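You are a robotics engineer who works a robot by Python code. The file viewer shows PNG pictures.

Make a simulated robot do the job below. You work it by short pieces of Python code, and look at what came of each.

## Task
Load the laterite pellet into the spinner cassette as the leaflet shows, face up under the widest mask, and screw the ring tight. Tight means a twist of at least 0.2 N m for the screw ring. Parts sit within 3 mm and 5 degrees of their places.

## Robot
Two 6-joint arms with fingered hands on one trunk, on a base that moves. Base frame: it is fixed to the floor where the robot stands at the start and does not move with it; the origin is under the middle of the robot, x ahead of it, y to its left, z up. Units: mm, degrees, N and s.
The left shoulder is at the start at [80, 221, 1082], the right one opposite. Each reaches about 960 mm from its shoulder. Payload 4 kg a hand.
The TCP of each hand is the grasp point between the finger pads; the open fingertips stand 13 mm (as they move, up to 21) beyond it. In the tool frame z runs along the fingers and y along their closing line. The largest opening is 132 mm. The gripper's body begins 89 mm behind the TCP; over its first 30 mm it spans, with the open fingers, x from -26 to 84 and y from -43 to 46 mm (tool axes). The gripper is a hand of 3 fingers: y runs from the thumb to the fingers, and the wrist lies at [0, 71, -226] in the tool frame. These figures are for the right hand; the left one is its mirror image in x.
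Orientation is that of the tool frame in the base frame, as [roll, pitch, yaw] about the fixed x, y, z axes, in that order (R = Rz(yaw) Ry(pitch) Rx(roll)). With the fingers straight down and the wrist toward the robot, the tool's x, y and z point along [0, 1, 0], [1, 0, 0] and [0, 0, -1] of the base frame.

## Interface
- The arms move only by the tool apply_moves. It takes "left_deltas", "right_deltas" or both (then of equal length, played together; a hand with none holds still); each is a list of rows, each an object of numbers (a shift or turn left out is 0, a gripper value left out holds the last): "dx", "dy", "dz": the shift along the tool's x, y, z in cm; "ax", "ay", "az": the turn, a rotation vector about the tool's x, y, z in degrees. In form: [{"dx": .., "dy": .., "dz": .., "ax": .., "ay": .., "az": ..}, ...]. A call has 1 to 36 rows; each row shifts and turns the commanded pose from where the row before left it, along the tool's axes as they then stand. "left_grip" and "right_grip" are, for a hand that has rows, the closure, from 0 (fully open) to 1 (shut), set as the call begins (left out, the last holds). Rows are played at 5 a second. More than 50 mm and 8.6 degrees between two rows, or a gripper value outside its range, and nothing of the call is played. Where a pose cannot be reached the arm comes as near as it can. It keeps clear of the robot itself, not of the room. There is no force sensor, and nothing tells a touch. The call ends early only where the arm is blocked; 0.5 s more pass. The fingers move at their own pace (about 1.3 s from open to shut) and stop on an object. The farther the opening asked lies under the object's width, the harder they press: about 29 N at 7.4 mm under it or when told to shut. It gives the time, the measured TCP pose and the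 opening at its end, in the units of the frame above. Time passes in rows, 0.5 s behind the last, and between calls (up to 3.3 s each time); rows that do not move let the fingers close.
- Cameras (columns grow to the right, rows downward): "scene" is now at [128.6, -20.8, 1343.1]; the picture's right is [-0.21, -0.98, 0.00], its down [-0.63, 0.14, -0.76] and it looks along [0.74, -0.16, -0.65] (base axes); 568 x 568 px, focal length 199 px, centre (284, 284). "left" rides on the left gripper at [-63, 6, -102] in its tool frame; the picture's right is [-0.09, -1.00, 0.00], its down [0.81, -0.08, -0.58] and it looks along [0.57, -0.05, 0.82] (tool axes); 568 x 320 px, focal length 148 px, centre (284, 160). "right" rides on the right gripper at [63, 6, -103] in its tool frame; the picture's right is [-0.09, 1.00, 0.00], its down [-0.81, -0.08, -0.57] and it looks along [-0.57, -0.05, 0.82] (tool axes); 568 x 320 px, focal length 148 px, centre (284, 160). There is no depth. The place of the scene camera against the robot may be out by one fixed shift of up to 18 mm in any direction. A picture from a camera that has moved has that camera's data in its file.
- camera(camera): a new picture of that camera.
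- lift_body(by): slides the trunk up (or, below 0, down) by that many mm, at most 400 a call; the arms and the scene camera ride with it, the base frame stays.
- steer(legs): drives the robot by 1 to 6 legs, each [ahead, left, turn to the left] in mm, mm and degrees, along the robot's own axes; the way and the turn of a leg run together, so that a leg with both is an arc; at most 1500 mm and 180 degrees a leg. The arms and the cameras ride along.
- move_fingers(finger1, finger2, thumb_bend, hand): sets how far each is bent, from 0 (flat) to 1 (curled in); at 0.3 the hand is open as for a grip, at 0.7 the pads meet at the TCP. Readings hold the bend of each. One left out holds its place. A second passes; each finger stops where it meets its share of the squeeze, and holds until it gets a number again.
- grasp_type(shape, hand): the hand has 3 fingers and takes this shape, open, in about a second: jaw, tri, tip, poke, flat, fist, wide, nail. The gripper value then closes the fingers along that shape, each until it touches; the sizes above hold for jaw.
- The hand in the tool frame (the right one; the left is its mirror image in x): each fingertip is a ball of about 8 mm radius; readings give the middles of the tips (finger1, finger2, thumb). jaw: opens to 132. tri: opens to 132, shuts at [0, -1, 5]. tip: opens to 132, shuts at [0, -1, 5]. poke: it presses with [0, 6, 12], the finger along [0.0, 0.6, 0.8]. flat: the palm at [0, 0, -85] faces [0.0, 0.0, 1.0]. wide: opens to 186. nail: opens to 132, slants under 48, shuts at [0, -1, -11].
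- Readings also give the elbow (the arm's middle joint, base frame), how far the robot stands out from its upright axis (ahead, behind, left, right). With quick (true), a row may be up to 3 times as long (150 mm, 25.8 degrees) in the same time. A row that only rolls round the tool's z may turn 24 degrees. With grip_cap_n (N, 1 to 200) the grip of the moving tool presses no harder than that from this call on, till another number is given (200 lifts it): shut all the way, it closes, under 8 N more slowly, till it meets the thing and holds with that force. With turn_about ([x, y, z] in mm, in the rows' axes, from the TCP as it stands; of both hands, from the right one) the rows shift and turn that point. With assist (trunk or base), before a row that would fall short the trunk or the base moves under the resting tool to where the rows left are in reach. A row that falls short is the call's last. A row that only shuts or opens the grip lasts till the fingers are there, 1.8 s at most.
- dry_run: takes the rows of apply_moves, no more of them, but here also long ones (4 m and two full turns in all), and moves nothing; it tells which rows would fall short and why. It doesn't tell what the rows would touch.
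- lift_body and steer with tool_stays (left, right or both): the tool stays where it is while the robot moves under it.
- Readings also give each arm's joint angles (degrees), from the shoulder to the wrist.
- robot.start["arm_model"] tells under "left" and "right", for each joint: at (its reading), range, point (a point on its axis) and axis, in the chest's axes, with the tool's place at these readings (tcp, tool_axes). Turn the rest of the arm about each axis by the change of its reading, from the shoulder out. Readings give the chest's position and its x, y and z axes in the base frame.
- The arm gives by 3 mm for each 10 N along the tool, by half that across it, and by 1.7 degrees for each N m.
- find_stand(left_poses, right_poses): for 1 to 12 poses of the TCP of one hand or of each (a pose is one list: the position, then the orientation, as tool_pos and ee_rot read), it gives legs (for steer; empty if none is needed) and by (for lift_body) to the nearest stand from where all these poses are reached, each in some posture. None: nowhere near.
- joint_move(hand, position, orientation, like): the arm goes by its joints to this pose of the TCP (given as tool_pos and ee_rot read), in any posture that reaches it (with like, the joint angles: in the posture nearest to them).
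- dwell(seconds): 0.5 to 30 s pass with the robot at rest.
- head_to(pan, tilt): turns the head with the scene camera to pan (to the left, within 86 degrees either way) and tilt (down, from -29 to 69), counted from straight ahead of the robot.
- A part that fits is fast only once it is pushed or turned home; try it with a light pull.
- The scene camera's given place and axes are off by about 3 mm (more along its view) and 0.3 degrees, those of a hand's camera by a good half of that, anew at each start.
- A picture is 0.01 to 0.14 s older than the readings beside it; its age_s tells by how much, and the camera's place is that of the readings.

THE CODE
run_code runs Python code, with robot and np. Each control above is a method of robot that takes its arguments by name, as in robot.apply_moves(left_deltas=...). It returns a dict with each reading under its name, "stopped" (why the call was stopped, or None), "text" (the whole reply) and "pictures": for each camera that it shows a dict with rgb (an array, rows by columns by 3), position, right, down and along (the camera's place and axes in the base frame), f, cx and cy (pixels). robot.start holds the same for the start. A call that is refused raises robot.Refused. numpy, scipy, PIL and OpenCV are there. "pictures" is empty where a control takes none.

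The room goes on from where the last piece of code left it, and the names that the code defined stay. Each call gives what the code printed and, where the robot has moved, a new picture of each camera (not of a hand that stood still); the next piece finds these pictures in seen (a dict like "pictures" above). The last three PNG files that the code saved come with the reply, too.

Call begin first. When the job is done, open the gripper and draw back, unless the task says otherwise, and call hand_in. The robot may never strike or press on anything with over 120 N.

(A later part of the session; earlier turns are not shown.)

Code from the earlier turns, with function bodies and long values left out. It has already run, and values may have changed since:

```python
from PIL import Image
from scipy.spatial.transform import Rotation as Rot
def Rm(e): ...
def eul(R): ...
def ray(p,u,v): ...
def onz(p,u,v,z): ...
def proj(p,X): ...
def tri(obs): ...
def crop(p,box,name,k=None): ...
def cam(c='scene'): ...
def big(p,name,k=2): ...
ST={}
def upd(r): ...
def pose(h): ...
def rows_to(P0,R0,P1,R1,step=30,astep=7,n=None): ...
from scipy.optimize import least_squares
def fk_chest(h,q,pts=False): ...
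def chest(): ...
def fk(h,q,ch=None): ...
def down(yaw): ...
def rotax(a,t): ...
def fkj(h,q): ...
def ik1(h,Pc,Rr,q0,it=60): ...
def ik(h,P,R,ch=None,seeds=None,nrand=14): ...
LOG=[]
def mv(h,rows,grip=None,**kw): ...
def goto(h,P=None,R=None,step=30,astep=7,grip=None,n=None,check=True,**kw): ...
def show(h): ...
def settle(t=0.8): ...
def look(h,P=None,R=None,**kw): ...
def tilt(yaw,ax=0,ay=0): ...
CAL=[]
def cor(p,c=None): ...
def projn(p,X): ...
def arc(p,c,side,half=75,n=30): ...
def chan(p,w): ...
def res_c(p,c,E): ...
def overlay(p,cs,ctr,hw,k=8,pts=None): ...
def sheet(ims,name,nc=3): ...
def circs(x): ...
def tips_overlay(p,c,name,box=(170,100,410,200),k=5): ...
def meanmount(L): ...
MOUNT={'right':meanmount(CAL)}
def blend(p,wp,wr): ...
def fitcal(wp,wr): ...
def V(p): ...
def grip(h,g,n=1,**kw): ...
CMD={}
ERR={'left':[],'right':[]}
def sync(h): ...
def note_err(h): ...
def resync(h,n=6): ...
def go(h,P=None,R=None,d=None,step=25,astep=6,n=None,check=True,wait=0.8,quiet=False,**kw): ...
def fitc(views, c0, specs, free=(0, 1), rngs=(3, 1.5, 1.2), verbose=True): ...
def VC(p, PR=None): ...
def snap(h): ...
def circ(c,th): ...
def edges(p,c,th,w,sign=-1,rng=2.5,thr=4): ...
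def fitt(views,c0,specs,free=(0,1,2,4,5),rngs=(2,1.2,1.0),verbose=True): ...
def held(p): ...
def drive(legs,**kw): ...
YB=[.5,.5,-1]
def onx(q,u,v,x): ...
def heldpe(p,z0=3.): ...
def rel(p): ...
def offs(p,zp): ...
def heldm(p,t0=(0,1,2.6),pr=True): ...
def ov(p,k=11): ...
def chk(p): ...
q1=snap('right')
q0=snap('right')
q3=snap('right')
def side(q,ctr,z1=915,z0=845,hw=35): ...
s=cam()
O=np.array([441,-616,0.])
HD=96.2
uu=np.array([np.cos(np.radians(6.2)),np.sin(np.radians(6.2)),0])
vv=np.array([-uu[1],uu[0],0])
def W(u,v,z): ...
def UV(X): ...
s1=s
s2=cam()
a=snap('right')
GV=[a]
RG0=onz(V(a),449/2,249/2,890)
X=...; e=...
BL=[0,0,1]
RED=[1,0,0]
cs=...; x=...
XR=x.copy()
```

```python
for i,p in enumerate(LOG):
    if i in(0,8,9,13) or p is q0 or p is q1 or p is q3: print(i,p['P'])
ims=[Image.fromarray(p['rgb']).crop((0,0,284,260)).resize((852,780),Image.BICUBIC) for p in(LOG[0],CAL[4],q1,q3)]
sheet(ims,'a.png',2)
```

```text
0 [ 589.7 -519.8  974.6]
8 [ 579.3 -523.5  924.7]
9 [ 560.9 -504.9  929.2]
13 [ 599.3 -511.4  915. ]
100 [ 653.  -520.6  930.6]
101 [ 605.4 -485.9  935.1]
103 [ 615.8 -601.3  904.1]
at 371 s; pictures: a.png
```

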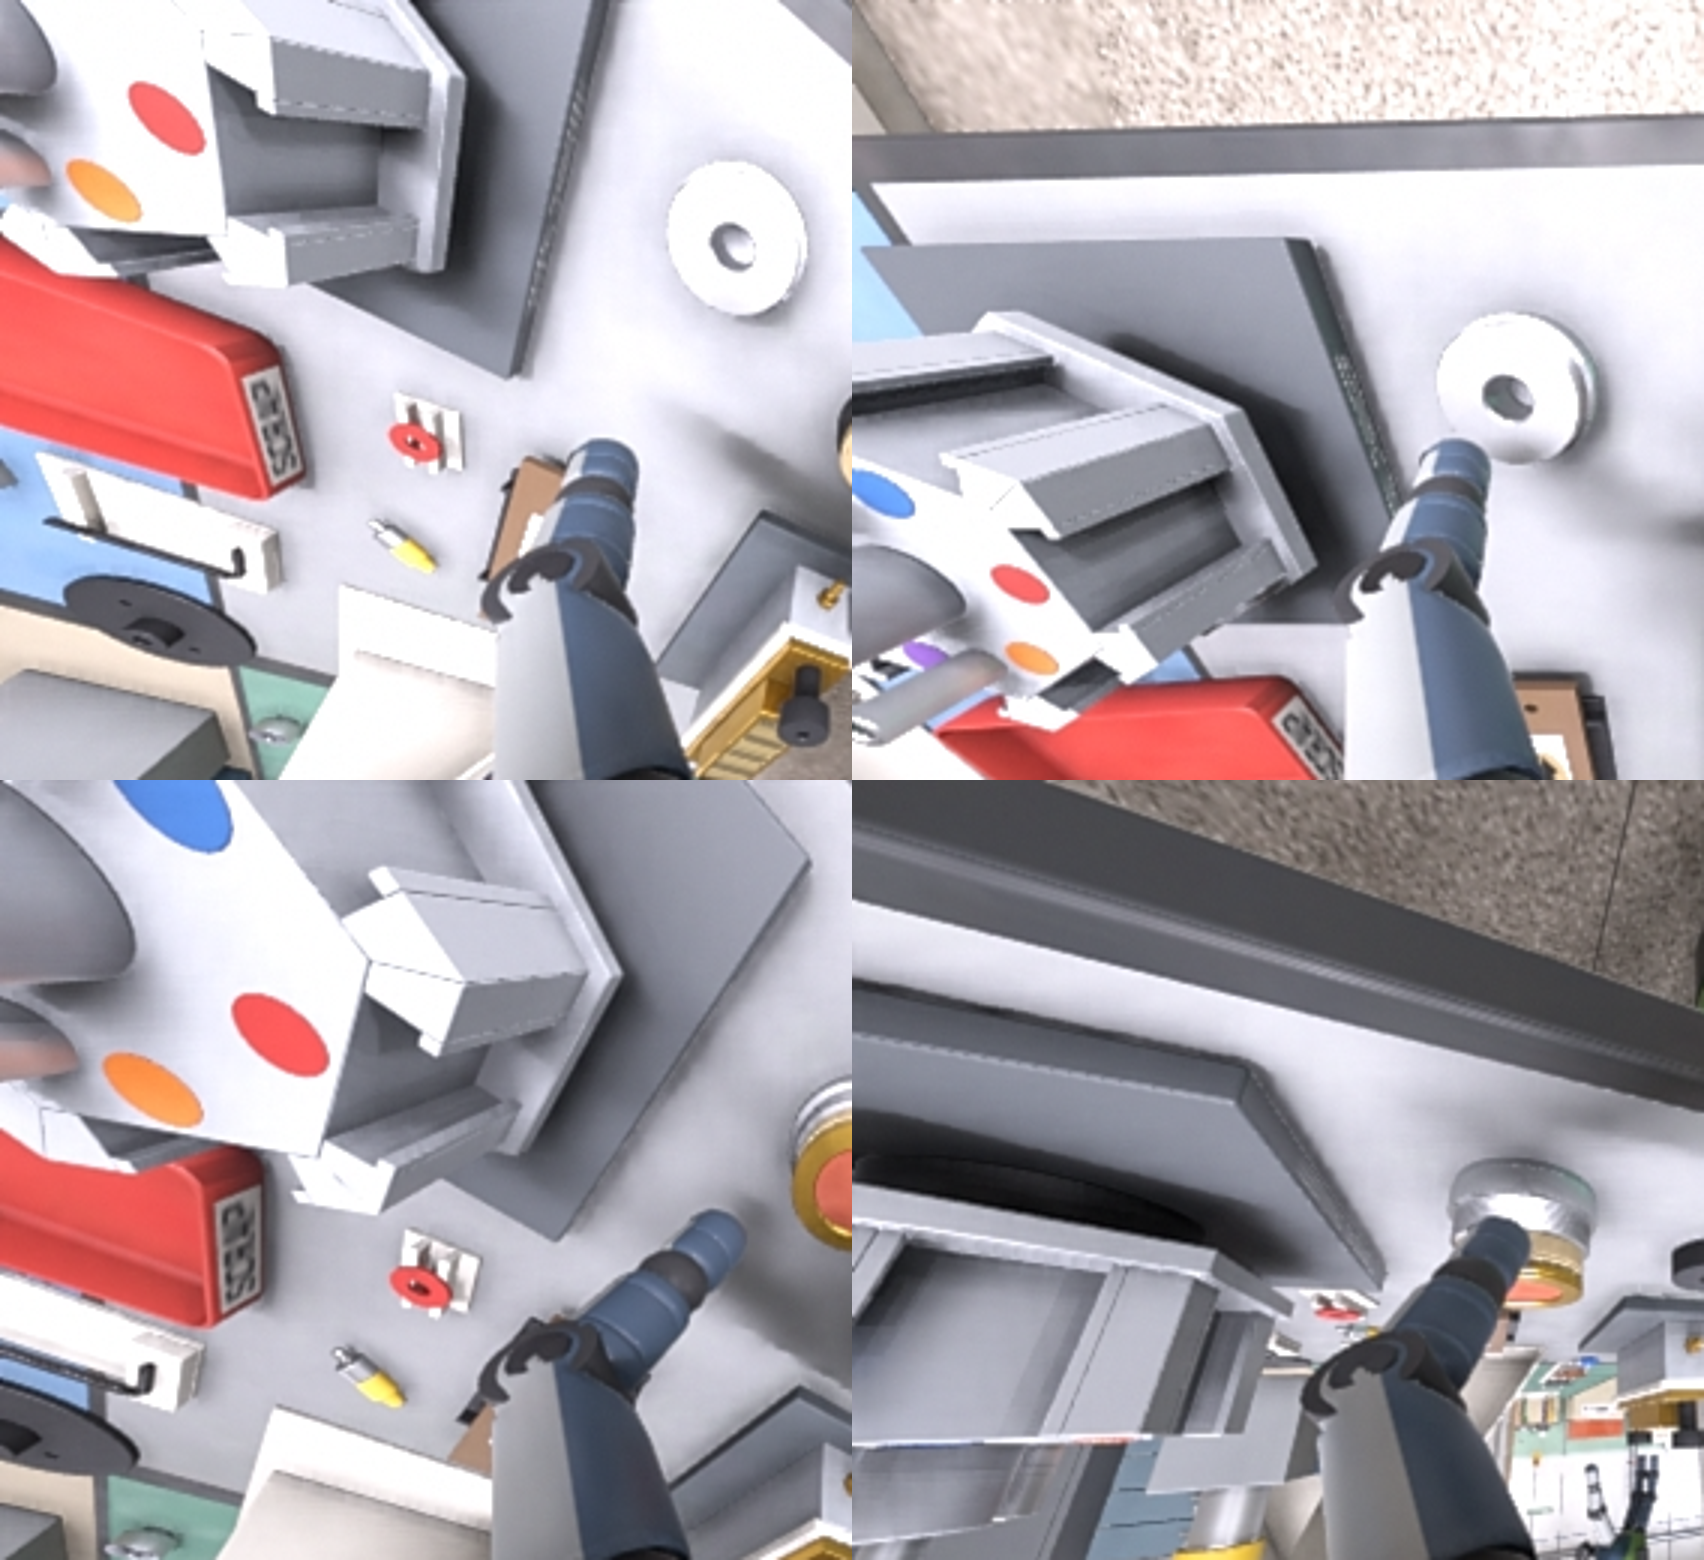

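```python
A_,B_,C_=V(LOG[0]),V(CAL[4]),V(q1)
def t3(a,b,c):
    ob=[(p,u/3,v/3) for p,(u,v) in zip((A_,B_,C_),(a,(b[0]-852,b[1]) if b else (None,None),(c[0],c[1]-780) if c else (None,None))) if u is not None]
    X,e=tri(ob);return UV(X),e
print('post near corner',t3((272,38),(1027,483),(464,982)))
print('post near b',t3((276,113),(1060,537),(437,1056)))
print('post far',t3((284,230),(1126,625),(388,1163)))
print('red dot',t3((166,118),(1020,583),(280,1035)))
print('hex plate corner',t3((465,78),(1242,408),(623,972)))
print('cassette',UV([653.5,-521.3,0]))
print('rod foot',UV(onz(C_,20/3,(880-780)/3,975)))
for p in LOG[-12:]:pass
print('rod tip',UV(tri([(s1,140+546/4,150+603/4),(s2,140+541/4,100+858/4),(dict(seen['left']),541,231)])[0]) if 'left' in seen else list(seen))
```

```text
post near corner (array([313.4,  73.7, 946.8]), [array([ 1.3, -0.5]), array([-0.2,  0.9]), array([-0.7, -0.4])])
post near b (array([312.3,  88.1, 948.5]), [array([ 0.9, -0.6]), array([-0.1,  0.9]), array([-0.4, -0.3])])
post far (array([313.4, 117.4, 947.8]), [array([-0.2, -0.1]), array([-0.1,  0.4]), array([ 0.6, -0.3])])
red dot (array([333. , 102.8, 948.6]), [array([ 1.3, -0.8]), array([-0.2,  1.2]), array([-0.6, -0.5])])
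hex plate corner (array([308.9,  70.5, 895.6]), [array([ 1.3, -0.9]), array([-0.1,  1. ]), array([-0.7, -0.1])])
cassette [221.5  71.2   0. ]
rod foot [335.  80. 975.]
rod tip [ 363.4  110.5 1018.8]
at 371 s; pictures: none, as the robot has not moved
```

```python
resync('right',4)
grip('right',.37,4,grip_cap_n=7)
RR=tilt(HD-72,-.8,0);yv=down(HD-72)[:,1]
SP_R=[(0,29.92,'far',80,RED,1,5),(0,None,'all',0,BL,1,8)]
c=np.r_[XR[:3],18.9]
go('right',[*(c[:2]-1.1*yv[:2]),925],RR,step=15);p=snap('right');c=fitt([VC(p)],c,SP_R,free=(0,1),rngs=(3,2,1))
go('right',[*(c[:2]-1.1*yv[:2]),903],RR,step=8);p=snap('right');c=fitt([VC(p)],c,SP_R,free=(0,1),rngs=(3,2,1));fitt([VC(p)],c,SP_R,free=(0,1,2))
go('right',[*(c[:2]-1.1*yv[:2]),885.3],RR,step=6);p=snap('right');c=fitt([VC(p)],c,SP_R,free=(0,1),rngs=(3,2,1));fitt([VC(p)],c,SP_R,free=(0,1,2))
print(RR.T@(c[:3]-CMD['right'][0]))
overlay(VC(p),[c,[*c[:3],29.92]],c[:3],65,7).save('a.png')
```

```text
resync [-0.32 -0.33 -0.33 -0.14  0.22 -0.06]
right [1077.5 -451.1  925. ] err [-1.22 -0.08 -0.7   0.27  0.12 -0.  ] gap 84.6 q [8.0, -2.0, 0.0, 102.0, 18.0, -64.0, 151.0]
fit [1077.83 -452.85  889.52   18.9     0.      0.  ] n [22, 43] med 0.32
right [1077.4 -451.8  903. ] err [ 0.02  0.04 -0.4   0.27  0.12 -0.  ] gap 84.6 q [8.0, -2.0, 0.0, 98.0, 19.0, -61.0, 149.0]
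fit [1076.51 -453.07  889.52   18.9     0.      0.  ] n [27, 34] med 0.2
fit [1077.95 -452.54  891.48   18.9     0.      0.  ] n [27, 36] med 0.12
right [1076.1 -452.1  885.3] err [ 1.44  0.87 -2.6   0.27  0.12 -0.  ] gap 84.6 q [8.0, -2.0, 0.0, 95.0, 20.0, -58.0, 148.0]
fit [1074.99 -452.7   889.52   18.9     0.      0.  ] n [30, 41] med 0.34
fit [1076.36 -452.11  891.18   18.9     0.      0.  ] n [30, 46] med 0.2
[-1.24328164  0.20012216 -4.21293181]
at 379 s; pictures: scene, right, a.png
```

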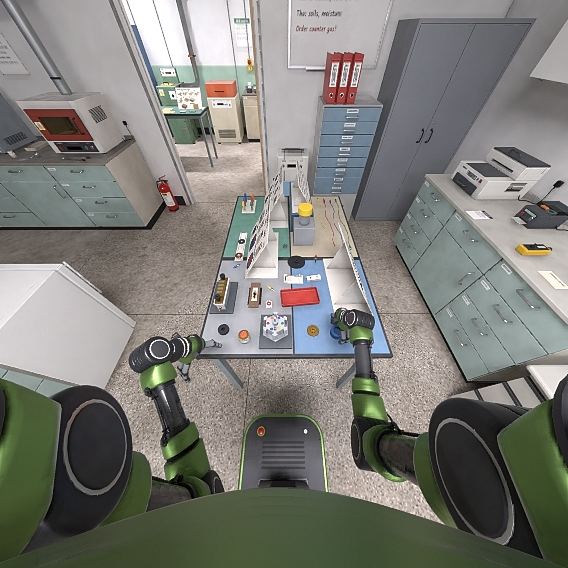

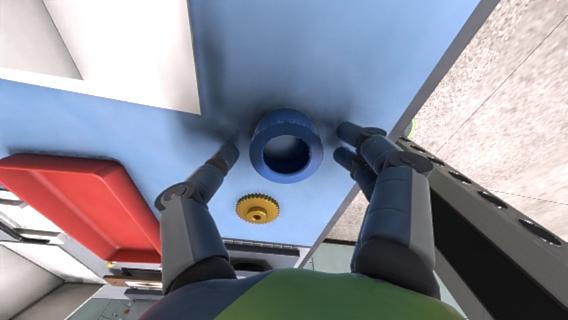

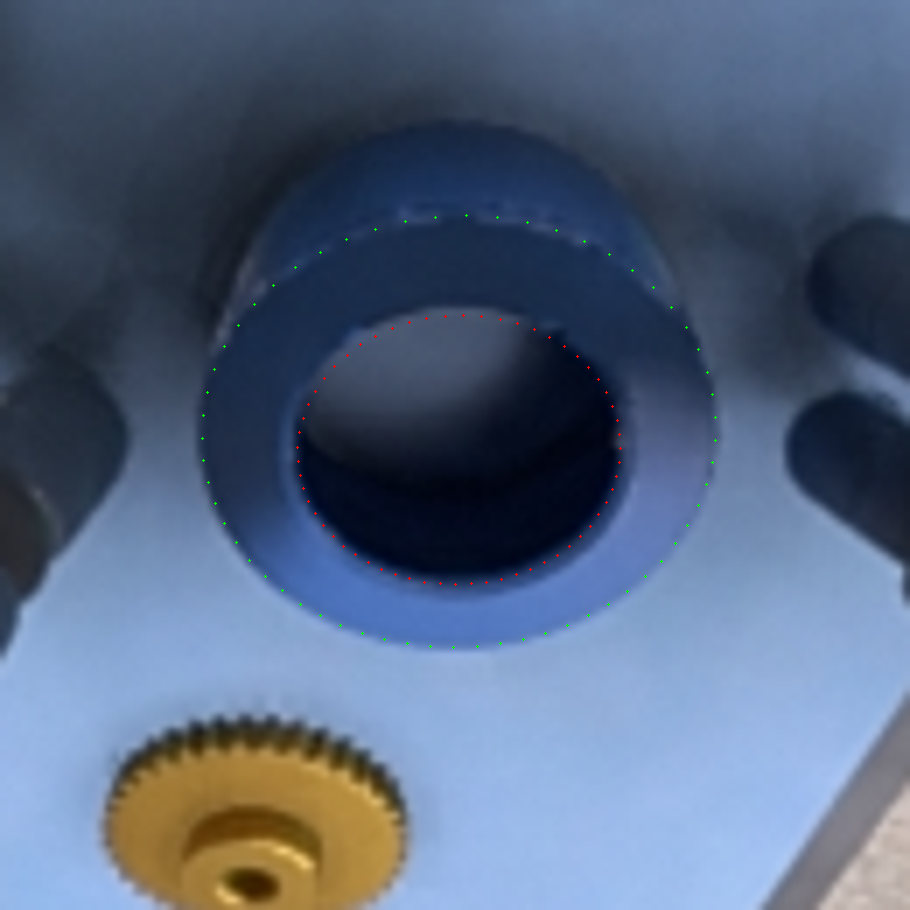

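```python
go('right',d=[0,0,1.5]-.8*yv,step=2,quiet=True);pre=snap('right')
def heldr(p,t0=(0,1,-4.4),sp=None,pr=True):
    P,R=p['cmd'];sp=sp or [(0,None,'far',95,RED,0,4),(-1.5,18.9,'far',85,BL,1,6),(-29.5,None,'near',55,RED,0,3)]
    c=fitt([VC(p)],[*(P+R@np.array(t0)),29.92],sp,rngs=(3,1.5,1),verbose=False);c3=fitt([VC(p)],[*c[:3],29.92],sp,free=(0,1,2),verbose=False)
    if pr:print('ring tool',(R.T@(c[:3]-P)).round(2),'tilt(tool)',(R.T@np.r_[c[4:],0])[:2].round(1),'| flat',(R.T@(c3[:3]-P)).round(2))
    return c
def ovr(p,c,k=6): return overlay(VC(p),[c,[*c[:3],18.9,*c[4:6],-1.5],[*c[:6],-29.5]],c[:3],55,k)
c=heldr(pre);i0=ovr(pre,c)
r=grip('right',1,1,grip_cap_n=7);r=grip('right',1,5);print(r['right_finger_gap'],r['right_fingertips'])
p=snap('right');c=heldr(p);i1=ovr(p,c)
go('right',d=[0,0,15],step=4);p=snap('right');c=heldr(p);i2=ovr(p,c)
go('right',d=[0,0,40],step=10);p=snap('right');c=heldr(p);i3=ovr(p,c)
sheet([i0,i1,i2,i3],'a.png',2)
```

```text
ring tool [-0.27  1.18 -4.79] tilt(tool) [-0.2  2.7] | flat [ 0.79  1.28 -4.87]
52.2 [[11.7, 34.3, 5.3], [-11.9, 35.1, 4.9], [-0.3, -35.1, 3.8]]
ring tool [-0.32  1.67 -5.34] tilt(tool) [0.1 2.9] | flat [ 0.82  1.61 -5.38]
right [1075.7 -451.3  901.8] err [ 0.46 -0.36 -0.3   0.27  0.12 -0.  ] gap 52.2 q [8.0, -2.0, 0.0, 98.0, 19.0, -61.0, 150.0]
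ring tool [-0.56  1.58 -5.34] tilt(tool) [-0.4  3.4] | flat [ 0.68  1.66 -5.21]
right [1075.7 -451.3  941.8] err [ 1.86 -0.16 -0.4   0.27  0.12 -0.  ] gap 52.2 q [8.0, -2.0, 0.0, 105.0, 18.0, -67.0, 152.0]
ring tool [-1.05  1.62 -4.83] tilt(tool) [0.1 3.5] | flat [ 0.32  1.54 -4.94]
at 388 s; pictures: scene, right, a.png
```

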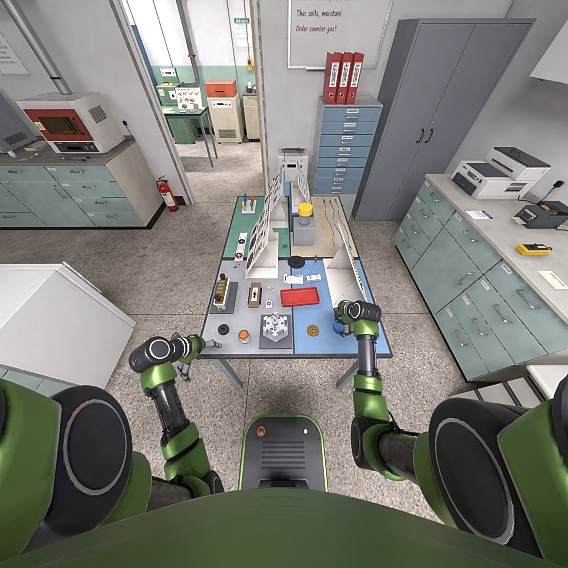

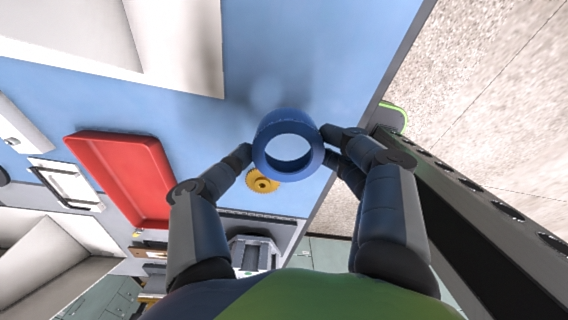

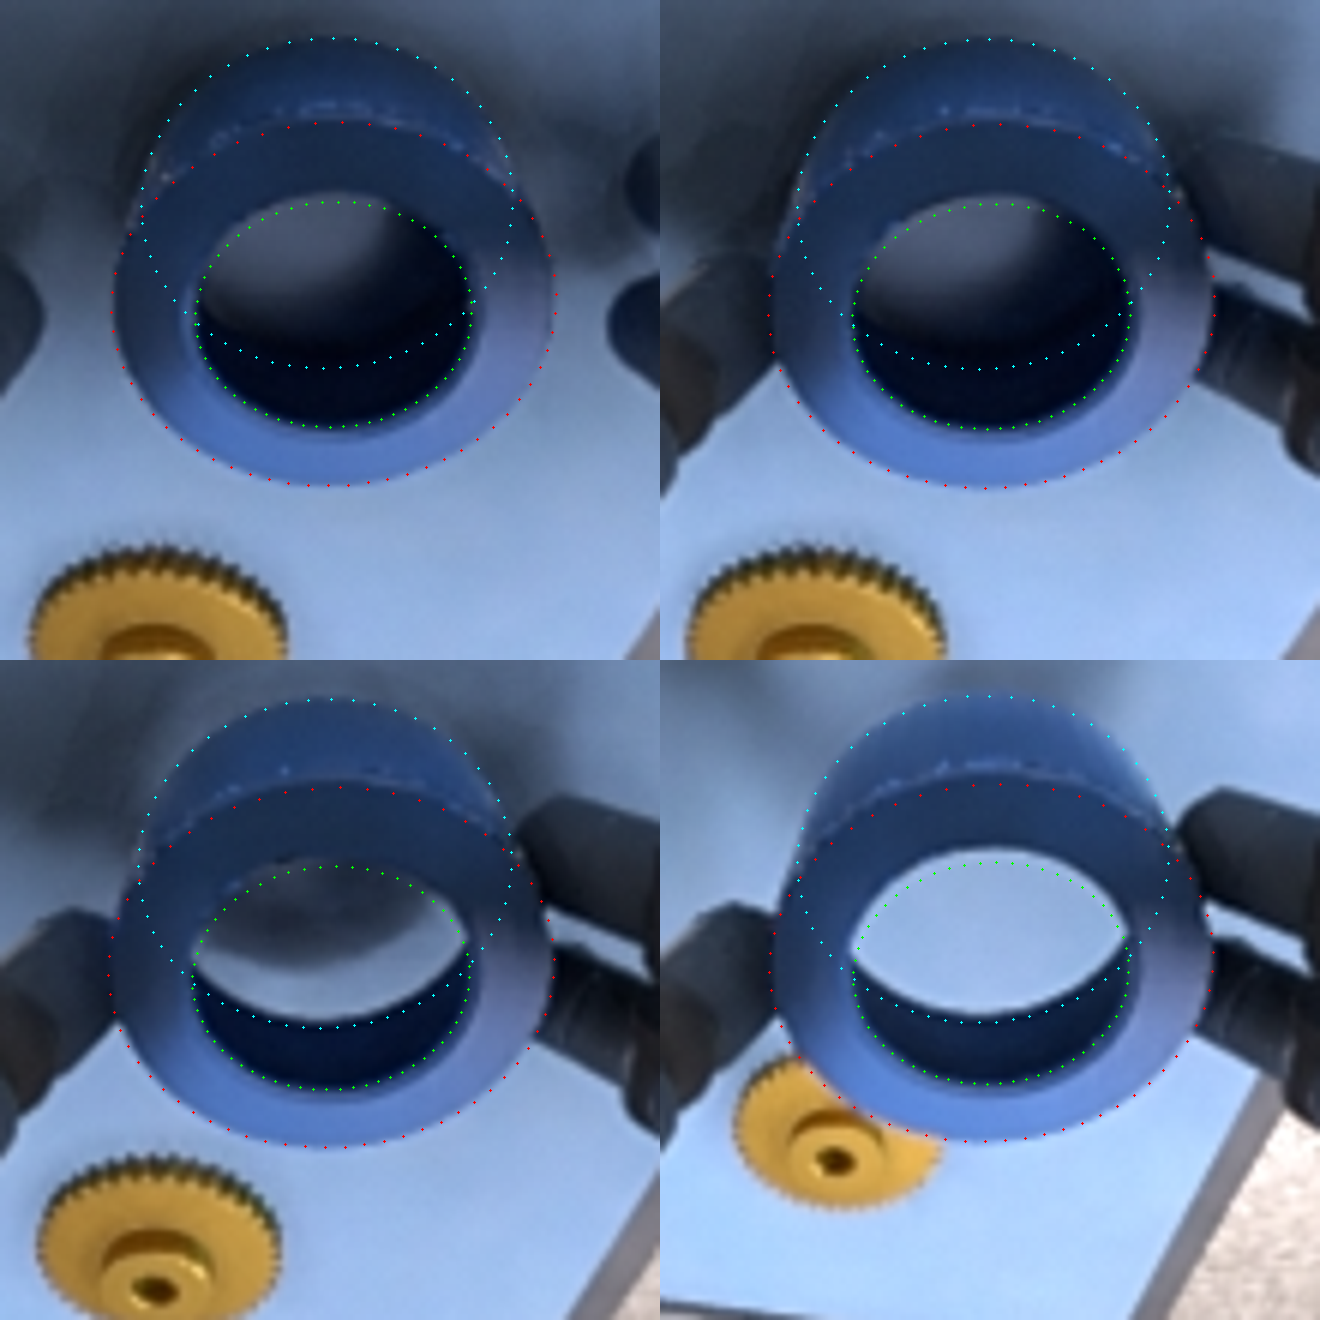

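```python
pr=LOG[-1]
CS=np.array([653.5,-521.3,0])
def Rleft(beta,alpha,roll):
    # beta: heading rel. to the robot, alpha: pitch down, roll about tool z
    a=np.radians(HD+beta);f=np.array([np.cos(a),np.sin(a),0]);al=np.radians(alpha)
    z=f*np.cos(al)+np.array([0,0,-np.sin(al)]);y=np.array([-f[1],f[0],0]);x=np.cross(y,z)
    return np.stack([x,y,z],1)@Rot.from_rotvec([0,0,roll],degrees=True).as_matrix()
for ro in(9,-9):
    R=Rleft(-15,20,ro);print(ro,[(R@np.array(t))[2].round(1) for t in([12,34,5],[-12,74,5],[0,-35,4])])
Rz=Rot.from_euler('z',HD,degrees=True).as_matrix()
for uc in(221,330,400):
  for vc in(-330,-400):
    for hz in(1420,1500):
        ch=(W(uc,vc,hz),Rz);s=''
        for yaw in range(-100,91,10):
            sol=ik('right',CS+[0,0,903],down(HD+yaw),ch,seeds=[np.array([0,10,0,90,40,-80,120])])
            s+='#' if sol else '.'
        L=ik('left',CS+[0,0,871],Rleft(-15,20,-9),ch,seeds=[np.array([0,10,0,90,a,b,c_]) for a,b,c_ in((40,-60,120),(60,-40,60),(0,40,-160),(-90,40,0),(90,40,90))])
        print(uc,vc,hz,s,[q.round().tolist() for q in L])
```

```text
9 [np.float64(-7.8), np.float64(20.3), np.float64(-6.5)]
-9 [np.float64(-17.8), np.float64(-1.5), np.float64(3.8)]
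221 -330 1420 ####..#########..... [[-37.0, -29.0, 0.0, 102.0, 110.0, -19.0, -5.0]]
221 -330 1500 ####.###########.... [[-37.0, -23.0, 0.0, 83.0, 136.0, -27.0, -32.0], [-37.0, -23.0, 0.0, 83.0, -44.0, 26.0, 148.0]]
221 -400 1420 ####.##########..... [[-26.0, -21.0, 0.0, 97.0, 95.0, -29.0, 9.0], [-26.0, -21.0, 0.0, 97.0, -85.0, 29.0, -171.0]]
221 -400 1500 ####.############... [[-26.0, -15.0, 0.0, 78.0, 117.0, -33.0, -17.0], [-26.0, -15.0, 0.0, 78.0, -63.0, 33.0, 163.0]]
330 -330 1420 #####..#########.... [[5.0, -34.0, 0.0, 104.0, 90.0, -58.0, 3.0]]
330 -330 1500 #####..###########.. [[5.0, -27.0, 0.0, 86.0, 98.0, -59.0, -12.0], [5.0, -27.0, 0.0, 86.0, -82.0, 59.0, 169.0]]
330 -400 1420 #####.##########.... [[3.0, -24.0, 0.0, 99.0, 88.0, -57.0, 8.0], [3.0, -24.0, 0.0, 99.0, -92.0, 57.0, -172.0]]
330 -400 1500 #####.#############. [[3.0, -18.0, 0.0, 80.0, 97.0, -58.0, -8.0]]
400 -330 1420 ######.###########.. [[32.0, -31.0, 0.0, 103.0, 82.0, -84.0, 3.0]]
400 -330 1500 ######.############# [[32.0, -25.0, 0.0, 84.0, 83.0, -82.0, -10.0], [32.0, -25.0, 0.0, 84.0, -97.0, 82.0, 170.0]]
400 -400 1420 #####..###########.. [[22.0, -22.0, 0.0, 98.0, 84.0, -75.0, 8.0]]
400 -400 1500 #####..############# [[22.0, -16.0, 0.0, 79.0, 87.0, -74.0, -6.0]]
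at 388 s; pictures: none, as the robot has not moved
```

```python
go('right',W(640,30,990),tilt(HD-60,-.8,0),step=15,wait=0)
go('right',W(600,-10,1000),tilt(HD-50,-.8,0),step=15)
print(UV([*ST['robot x, y, heading'][:2],0]))
drive([[-10,150,0]]);print(UV([*ST['robot x, y, heading'][:2],0]),UV(ST['right_tool_pos']),UV(ST['left_tool_pos']),ST['chest position'])
go('right',W(330,-25,1000),tilt(HD-30,-.8,0),step=20,astep=4,wait=0)
go('right',W(215,-10,985),tilt(HD+10,-.8,0),step=20,astep=4)
p=snap('right');c=heldr(p)
```

```text
right [1038.6 -561.1 1000. ] err [-0.27  2.14  0.1   0.07 -0.21 -0.1 ] gap 52.2 q [5.0, -15.0, 0.0, 126.0, 27.0, -82.0, 138.0]
[ 393.8 -411.2    0. ]
None [728.0, -1008.1, 96.2]
[ 243.2 -420.7    0. ] [ 450.7  -18.6 1000.9] [ -41.5  -82.4 1010.1] [732.2, -1006.4, 1508.4]
right [ 655.8 -602.7  985. ] err [-0.62 -0.58 -1.   -0.08  0.29  0.2 ] gap 52.2 q [-29.0, 3.0, 0.0, 106.0, 37.0, -94.0, 116.0]
ring tool [-0.54  2.19 -4.72] tilt(tool) [4.  0.9] | flat [-1.3   1.51 -3.57]
at 400 s; pictures: scene, right, left
```

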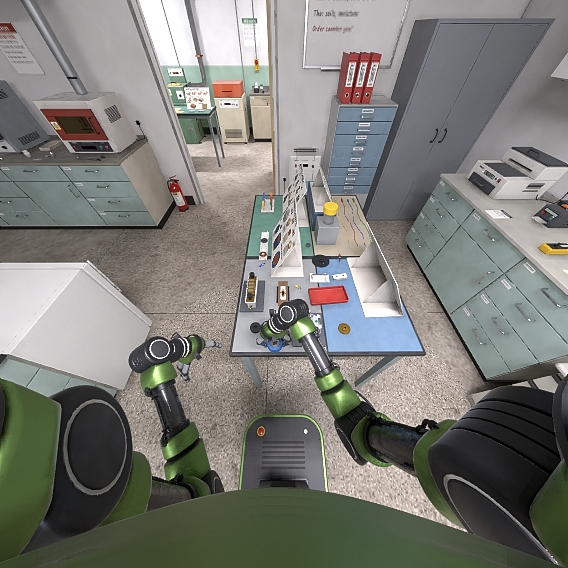

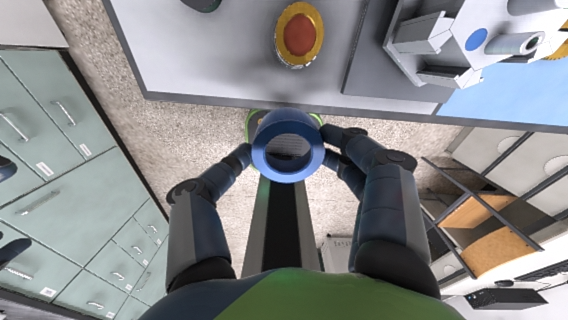

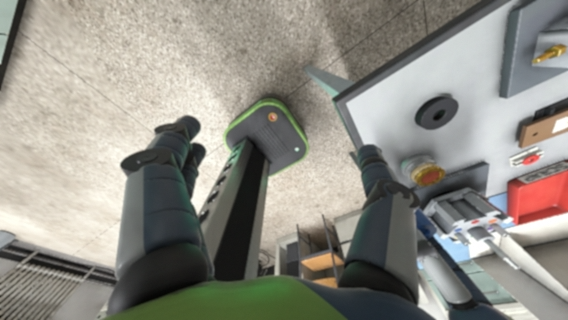

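```python
YR=HD+30;R30=tilt(YR,-.8,0);xv=down(YR)[:,0];yv=down(YR)[:,1]
SP_MK=[(0,None,'far',90,YB,-1,8),(0,16.2,'near',70,[0,1,0],1,8)]
vs=[]
for off,z in((65,975),(62,950)):
    go('right',CS-off*xv+[0,0,z],R30,step=15,astep=4);p=snap('right');vs.append(p)
    m=fitt([VC(p)],[*CS[:2],903.3,23.2],SP_MK,free=(0,1),rngs=(4,2,1));c=heldr(p)
sheet([ovr(pr,heldr(pr),6),ovr(p,c,6),overlay(VC(p),[m,[*m[:3],16.2]],m[:3],55,6)],'a.png',3)
go('right',CS+[0,0,975],R30,step=15)
RL=Rleft(-15,20,9);fl=np.array([np.cos(np.radians(HD-15)),np.sin(np.radians(HD-15)),0])
PL0=CS-150*fl+[0,0,900]
P,R=CMD['left'];print(robot.dry_run(left_deltas=rows_to(P,R,W(60,-90,960),Rleft(-25,40,0),40,8))['text'])
```

```text
right [ 691.9 -573.8  975. ] err [-0.39 -0.75  0.3   0.04 -0.22 -0.2 ] gap 52.2 q [-22.0, 7.0, 0.0, 100.0, 41.0, -108.0, 95.0]
fit [ 652.81 -519.17  903.3    23.2     0.      0.  ] n [30, 27] med 0.24
ring tool [-0.96  1.63 -4.95] tilt(tool) [0.4 3.7] | flat [ 0.53  1.46 -5.01]
right [ 690.1 -571.3  950. ] err [-1.02 -0.27 -0.4   0.04 -0.22 -0.2 ] gap 52.2 q [-22.0, 6.0, 0.0, 96.0, 40.0, -105.0, 92.0]
fit [ 651.95 -519.01  903.3    23.2     0.      0.  ] n [30, 30] med 0.2
ring tool [-0.7   1.56 -4.92] tilt(tool) [0.3 3.1] | flat [ 0.58  1.46 -5.02]
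ring tool [-1.05  1.62 -4.83] tilt(tool) [0.1 3.5] | flat [ 0.32  1.54 -4.94]
right [ 653.5 -521.3  975. ] err [-2.7  -0.1   0.8   0.04 -0.22 -0.2 ] gap 52.2 q [-23.0, 16.0, 0.0, 87.0, 40.0, -105.0, 93.0]
left hand would fall short: row 2, 3, 4, 5, 6, 7, 8, 9, 10, 11 (row 2: the arm would meet the robot's body; short by 10.0 mm and 8.0 degrees; the last pose is in reach with the trunk moved by -650.0 mm; with assist the robot looks for a place from which the rows are in reach)
left fingertips at the last pose, as now bent (base frame): [[446.0, -666.0, 966.0], [440.0, -680.0, 947.0], [581.0, -721.0, 957.0]]
at 406 s; pictures: scene, right, a.png
```

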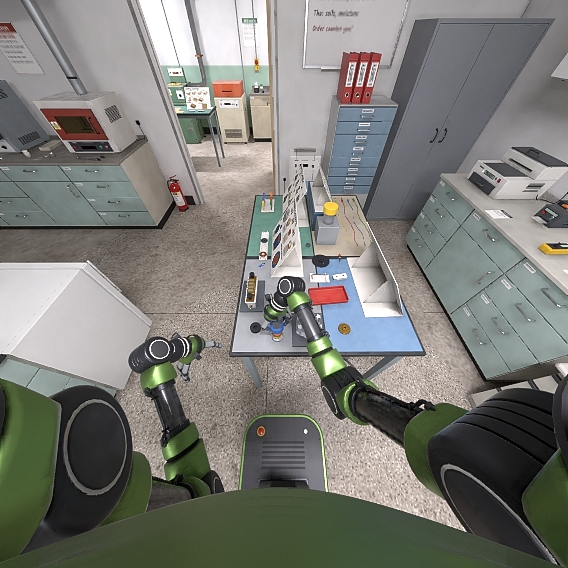

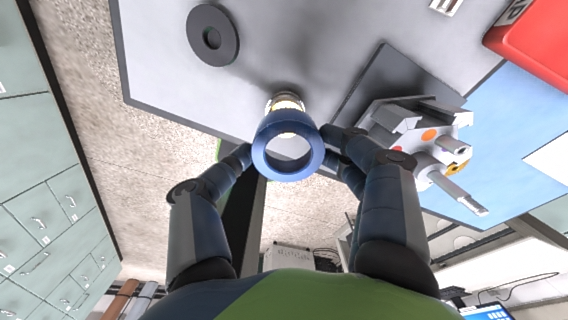

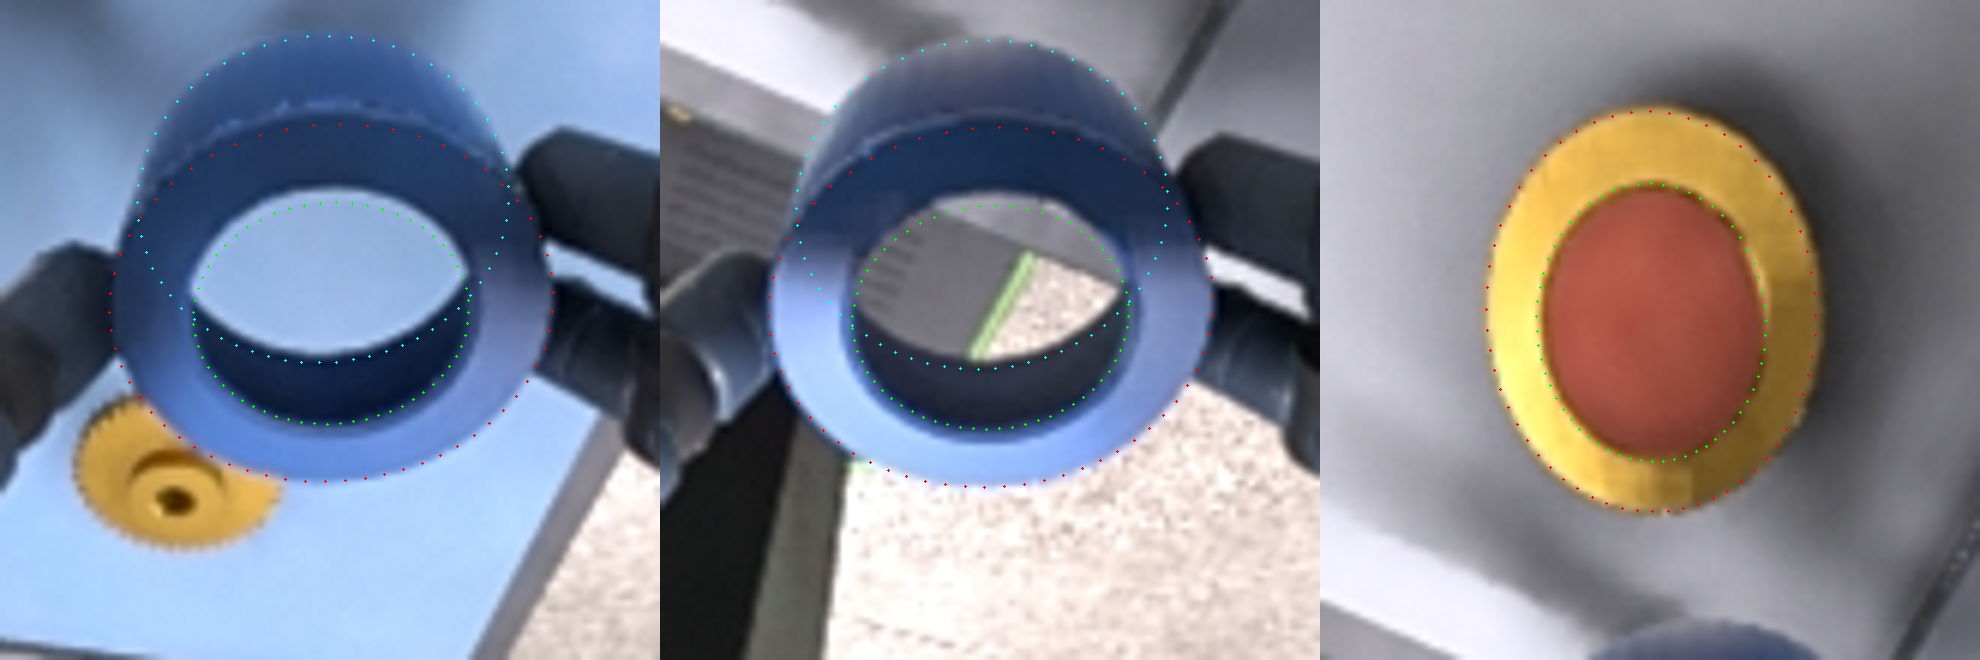

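```python
for uc in(200,240):
  for vc in(-420,-470,-520):
    for hz in(1450,1508):
        ch=(W(uc,vc,hz),Rz);s=''
        for yaw in range(-70,91,10):
            sol=ik('right',CS+[0,0,903],down(HD+yaw),ch,seeds=[np.array([0,10,0,90,40,-80,120])])
            s+='#' if sol else '.'
        out=[]
        for back in(0,110):
            L=ik('left',CS+[0,0,877]-back*fl,RL,ch,seeds=[np.array([-20,-10,0,90,100,-40,20])]);out+=[q.round().astype(int).tolist() for q in L]
        print(uc,vc,hz,s,out)
```

```text
200 -420 1450 ..##########..... [[-28, -16, 0, 93, 71, -30, 17], [-37, -31, 0, 102, 79, -20, 10]]
200 -420 1508 #.############... [[-28, -12, 0, 79, 89, -28, -4], [-37, -26, 0, 89, 104, -20, -16]]
200 -470 1450 .###########..... [[-23, -9, 0, 87, 71, -34, 16], [-28, -25, 0, 99, 75, -29, 12]]
200 -470 1508 .##############.. [[-23, -5, 0, 72, 87, -32, -3], [-28, -21, 0, 86, 93, -28, -8]]
200 -520 1450 .############.... [[-20, -2, 0, 80, 71, -37, 14], [-23, -18, 0, 95, 73, -34, 13]]
200 -520 1508 .###############. [[-20, 2, 0, 64, 87, -35, -5], [-23, -14, 0, 81, 88, -33, -5]]
240 -420 1450 #.###########.... [[-19, -18, 0, 94, 73, -37, 12], [-23, -33, 0, 104, 82, -33, 2]]
240 -420 1508 #.############... [[-19, -14, 0, 81, 86, -36, -5], [-23, -29, 0, 90, 96, -32, -14]]
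240 -470 1450 #.###########.... [[-16, -11, 0, 89, 72, -41, 12], [-17, -27, 0, 100, 77, -39, 6]]
240 -470 1508 #.############### [[-16, -7, 0, 75, 85, -39, -4], [-17, -23, 0, 87, 89, -38, -9]]
240 -520 1450 ..#############.. [[-14, -4, 0, 82, 72, -43, 11], [-13, -20, 0, 96, 74, -43, 8]]
240 -520 1508 ..############... [[-14, 0, 0, 67, 84, -41, -5], [-13, -16, 0, 82, 85, -41, -6]]
at 406 s; pictures: none, as the robot has not moved
```

```python
drive([[-80,28,0]],tool_stays='right');show('right');show('left');print(UV([*ST['robot x, y, heading'][:2],0]),UV(ST['left_tool_pos']),UV(ST['right_tool_pos']))
def path(h,wps,step=35,astep=7):
    P,R=CMD[h];rows=[]
    for P1,R1_ in wps: rows+=rows_to(P,R,np.array(P1,float),R1_,step,astep);P,R=np.array(P1,float),R1_
    return rows
wps=[(W(60,-80,990),Rleft(-35,75,0)),(W(130,-70,940),Rleft(-20,40,5)),(CS-120*fl+[0,0,895],RL)]
rows=path('left',wps);print(len(rows),robot.dry_run(left_deltas=rows)['text'])
```

```text
None [710.1, -1089.8, 96.0]
right [652.1, -524.1, 975.6] [179.2, 0.1, 126.2] gap 52.2 [-17.3, 27.3, 0.0, 70.8, 39.4, -104.4, 85.1] t 409.6
left [386.7, -788.9, 1010.2] [-180.0, -0.1, -34.1] gap 128.2 [29.8, -21.2, 0.0, 132.8, 37.4, -94.4, 118.8] t 409.6
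[ 216.4 -500.1    0. ] [ -72.7 -166.  1010.2] [219.8  68.6 975.6]
22 left hand would fall short: row 12, 13 (row 12: joint 5 at its end (1 is at the shoulder); short by 5.0 mm and 4.0 degrees; another posture of the arm reaches the last pose; with assist the robot looks for a place from which the rows are in reach)
left fingertips at the last pose, as now bent (base frame): [[571.0, -616.0, 915.0], [565.0, -623.0, 893.0], [710.0, -651.0, 883.0]]
at 410 s; pictures: scene, left
```

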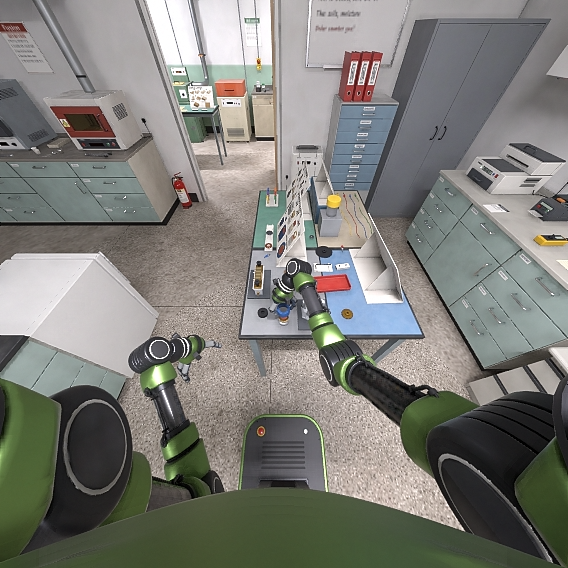

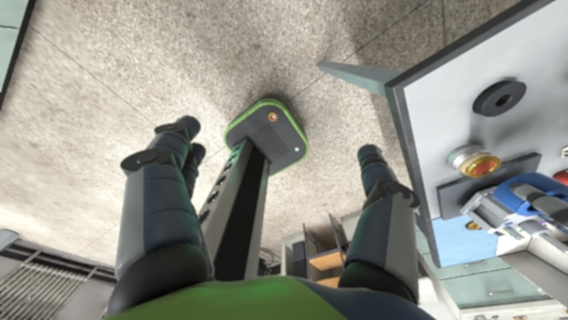

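```python
wps=[(W(20,-120,990),Rleft(25,65,0)),(W(120,-80,945),Rleft(0,38,5)),(CS-120*fl+[0,0,895],RL)]
rows=path('left',wps);t=robot.dry_run(left_deltas=rows)['text'];print(len(rows),t)
def run(h,wps,step=35,astep=7,wait=.8,**kw):
    rows=path(h,wps,step,astep);assert len(rows)<=36
    t=robot.dry_run(**{h+'_deltas':rows})['text']
    if 'short' in t: raise Exception(t)
    r=mv(h,rows,**kw)
    if r['stopped']: sync(h);raise Exception(r['stopped'])
    CMD[h]=(np.array(wps[-1][0],float),wps[-1][1])
    if wait: settle(wait);note_err(h);print(h,CMD[h][0].round(1),'err',ERR[h][-1].round(2),'q',np.round(ST[h+'_joint angles']).tolist())
if 'short' not in t:
    run('left',wps);l=snap('left');big(l,'a.png')
```

```text
16 left hand would fall short: row 2, 3, 4, 5, 6, 7, 8, 9, 10, 11, 12, 13, 14, 15, 16 (row 2: the arm would meet the robot's body; short by 16.0 mm and 5.0 degrees; another posture of the arm reaches the last pose; with assist the robot looks for a place from which the rows are in reach)
left fingertips at the last pose, as now bent (base frame): [[570.0, -616.0, 915.0], [564.0, -623.0, 893.0], [709.0, -650.0, 883.0]]
at 410 s; pictures: scene
```

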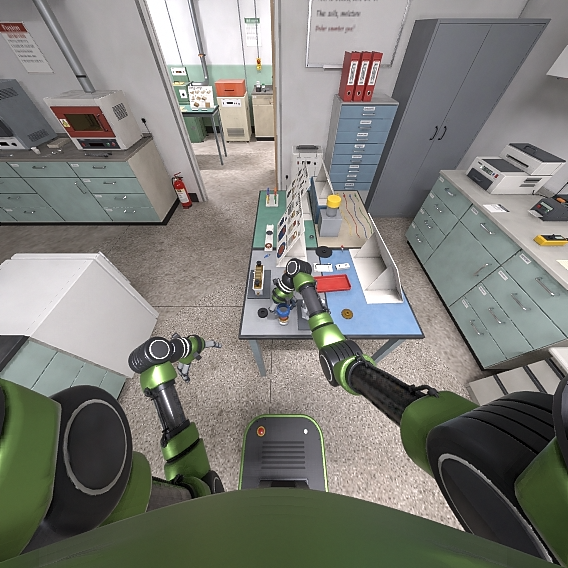

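```python
for wps in ([(W(30,-70,1000),Rleft(30,85,0)),(W(110,-45,965),Rleft(0,50,5)),(CS-120*fl+[0,0,895],RL)],
            [(W(30,-70,1000),Rleft(10,80,0)),(W(120,-50,950),Rleft(-10,40,5)),(CS-120*fl+[0,0,895],RL)]):
    rows=path('left',wps);t=robot.dry_run(left_deltas=rows)['text'];print(len(rows),t)
    if 'short' not in t:
        run('left',wps);l=snap('left');big(l,'a.png');break
```

```text
18 every row is in reach
left fingertips at the last pose, as now bent (base frame): [[571.0, -615.0, 915.0], [565.0, -623.0, 893.0], [709.0, -650.0, 883.0]]
left [ 635.1 -639.9  895. ] err [ 2.46  1.79  1.6  -0.03 -0.14 -0.08] q [-21.0, -21.0, 0.0, 89.0, 84.0, -34.0, -1.0]
at 415 s; pictures: scene, left, a.png
```

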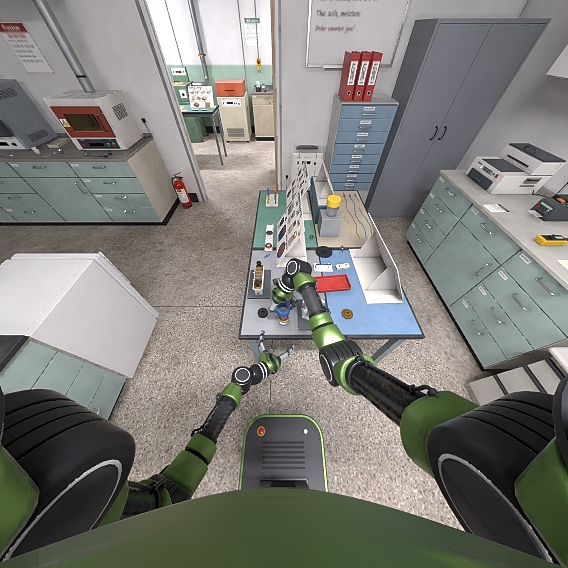

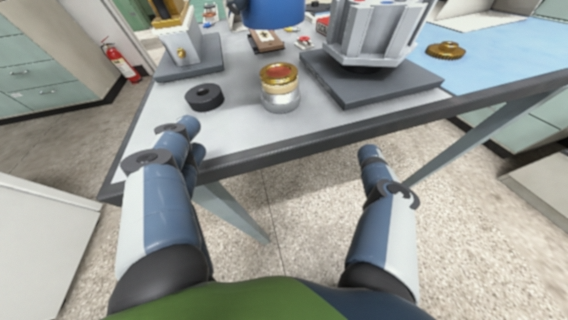

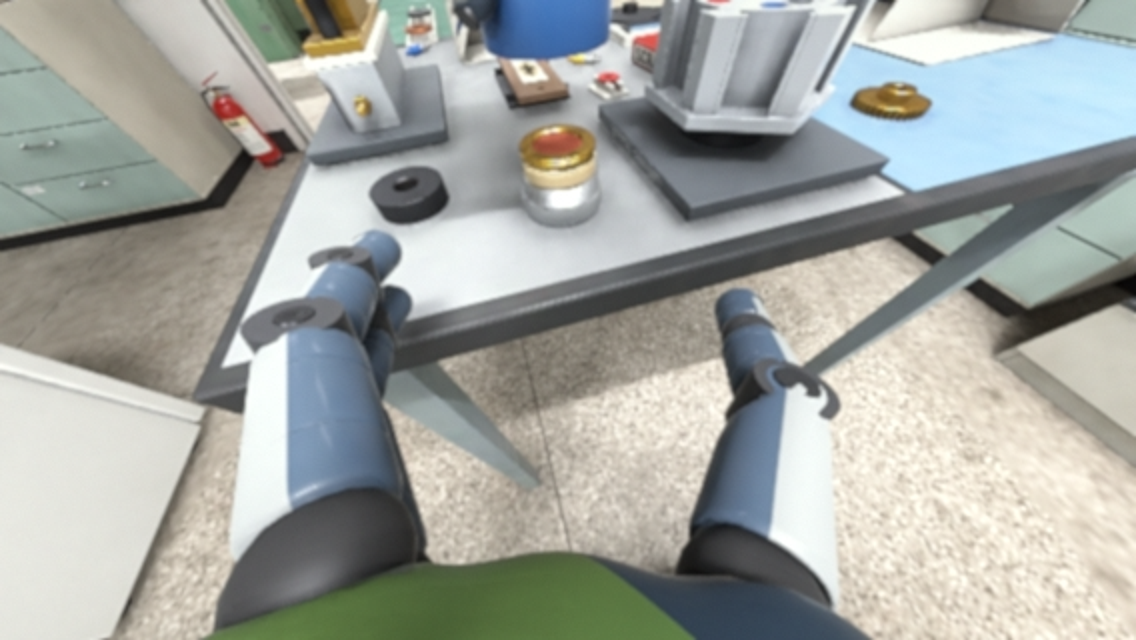

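```python
YR=HD+40;R40=tilt(YR,-.8,0);xv=down(YR)[:,0];yv=down(YR)[:,1]
vs=[]
for off,z in((62,960),(62,940)):
    go('right',CS-off*xv+[0,0,z],R40,step=15,astep=4);p=snap('right');vs.append(p)
    m=fitt([VC(p)],[*CS[:2],903.3,23.4],SP_MK,free=(0,1),rngs=(4,2,1));c=heldr(p)
print(np.mean(ERR['right'],0))
MC=m[:3].copy();offr=R40@np.array([-.2,1.55,-5])
go('right',[*(MC[:2]-offr[:2]),940],step=12)
go('right',d=[0,0,-7],step=4);p=snap('right');l=snap('left')
MOUNT['left']=meanmount([q for q in LOG if q['h']=='left'])
def both(p,l,name='a.png',zc=895):
    a=overlay(VC(p),[],p['cmd'][0],60,6);b=overlay(V(l),[],[*CS[:2],zc],60,6);sheet([a,b],name,2)
both(p,l)
overlay(VC(p),[[*MC,23.4],[*MC,16.2],[*MC[:2],860,28],[*MC[:2],872,28]],p['cmd'][0]-[0,0,20],60,8).save('b.png')
```

```text
right [ 698.2 -564.2  960. ] err [-1.45  1.51 -1.7   0.14  0.   -0.1 ] gap 52.2 q [-15.0, 20.0, 0.0, 80.0, 38.0, -113.0, 76.0]
fit [ 652.71 -520.51  903.3    23.4     0.      0.  ] n [30, 30] med 0.29
ring tool [-0.86  1.55 -4.87] tilt(tool) [0.3 3.5] | flat [ 0.56  1.5  -4.9 ]
right [ 698.2 -564.2  940. ] err [-0.55  1.51  0.6   0.14  0.   -0.1 ] gap 52.2 q [-14.0, 20.0, 0.0, 76.0, 38.0, -111.0, 74.0]
fit [ 651.71 -521.82  903.3    23.4     0.      0.  ] n [30, 30] med 0.37
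ring tool [-0.78  1.52 -4.9 ] tilt(tool) [-0.4  3.5] | flat [ 0.56  1.61 -4.86]
[-0.99913414  1.51287678 -0.55        0.14139285  0.00283832 -0.10008722]
right [ 650.5 -522.7  940. ] err [-1.14  1.45 -0.9   0.14  0.   -0.1 ] gap 52.2 q [-18.0, 30.0, 0.0, 60.0, 37.0, -104.0, 72.0]
right [ 650.5 -522.7  933. ] err [ 0.56  2.65 -0.4   0.14  0.   -0.1 ] gap 52.2 q [-18.0, 30.0, 0.0, 59.0, 37.0, -103.0, 72.0]
at 424 s; pictures: scene, right, a.png, b.png
```

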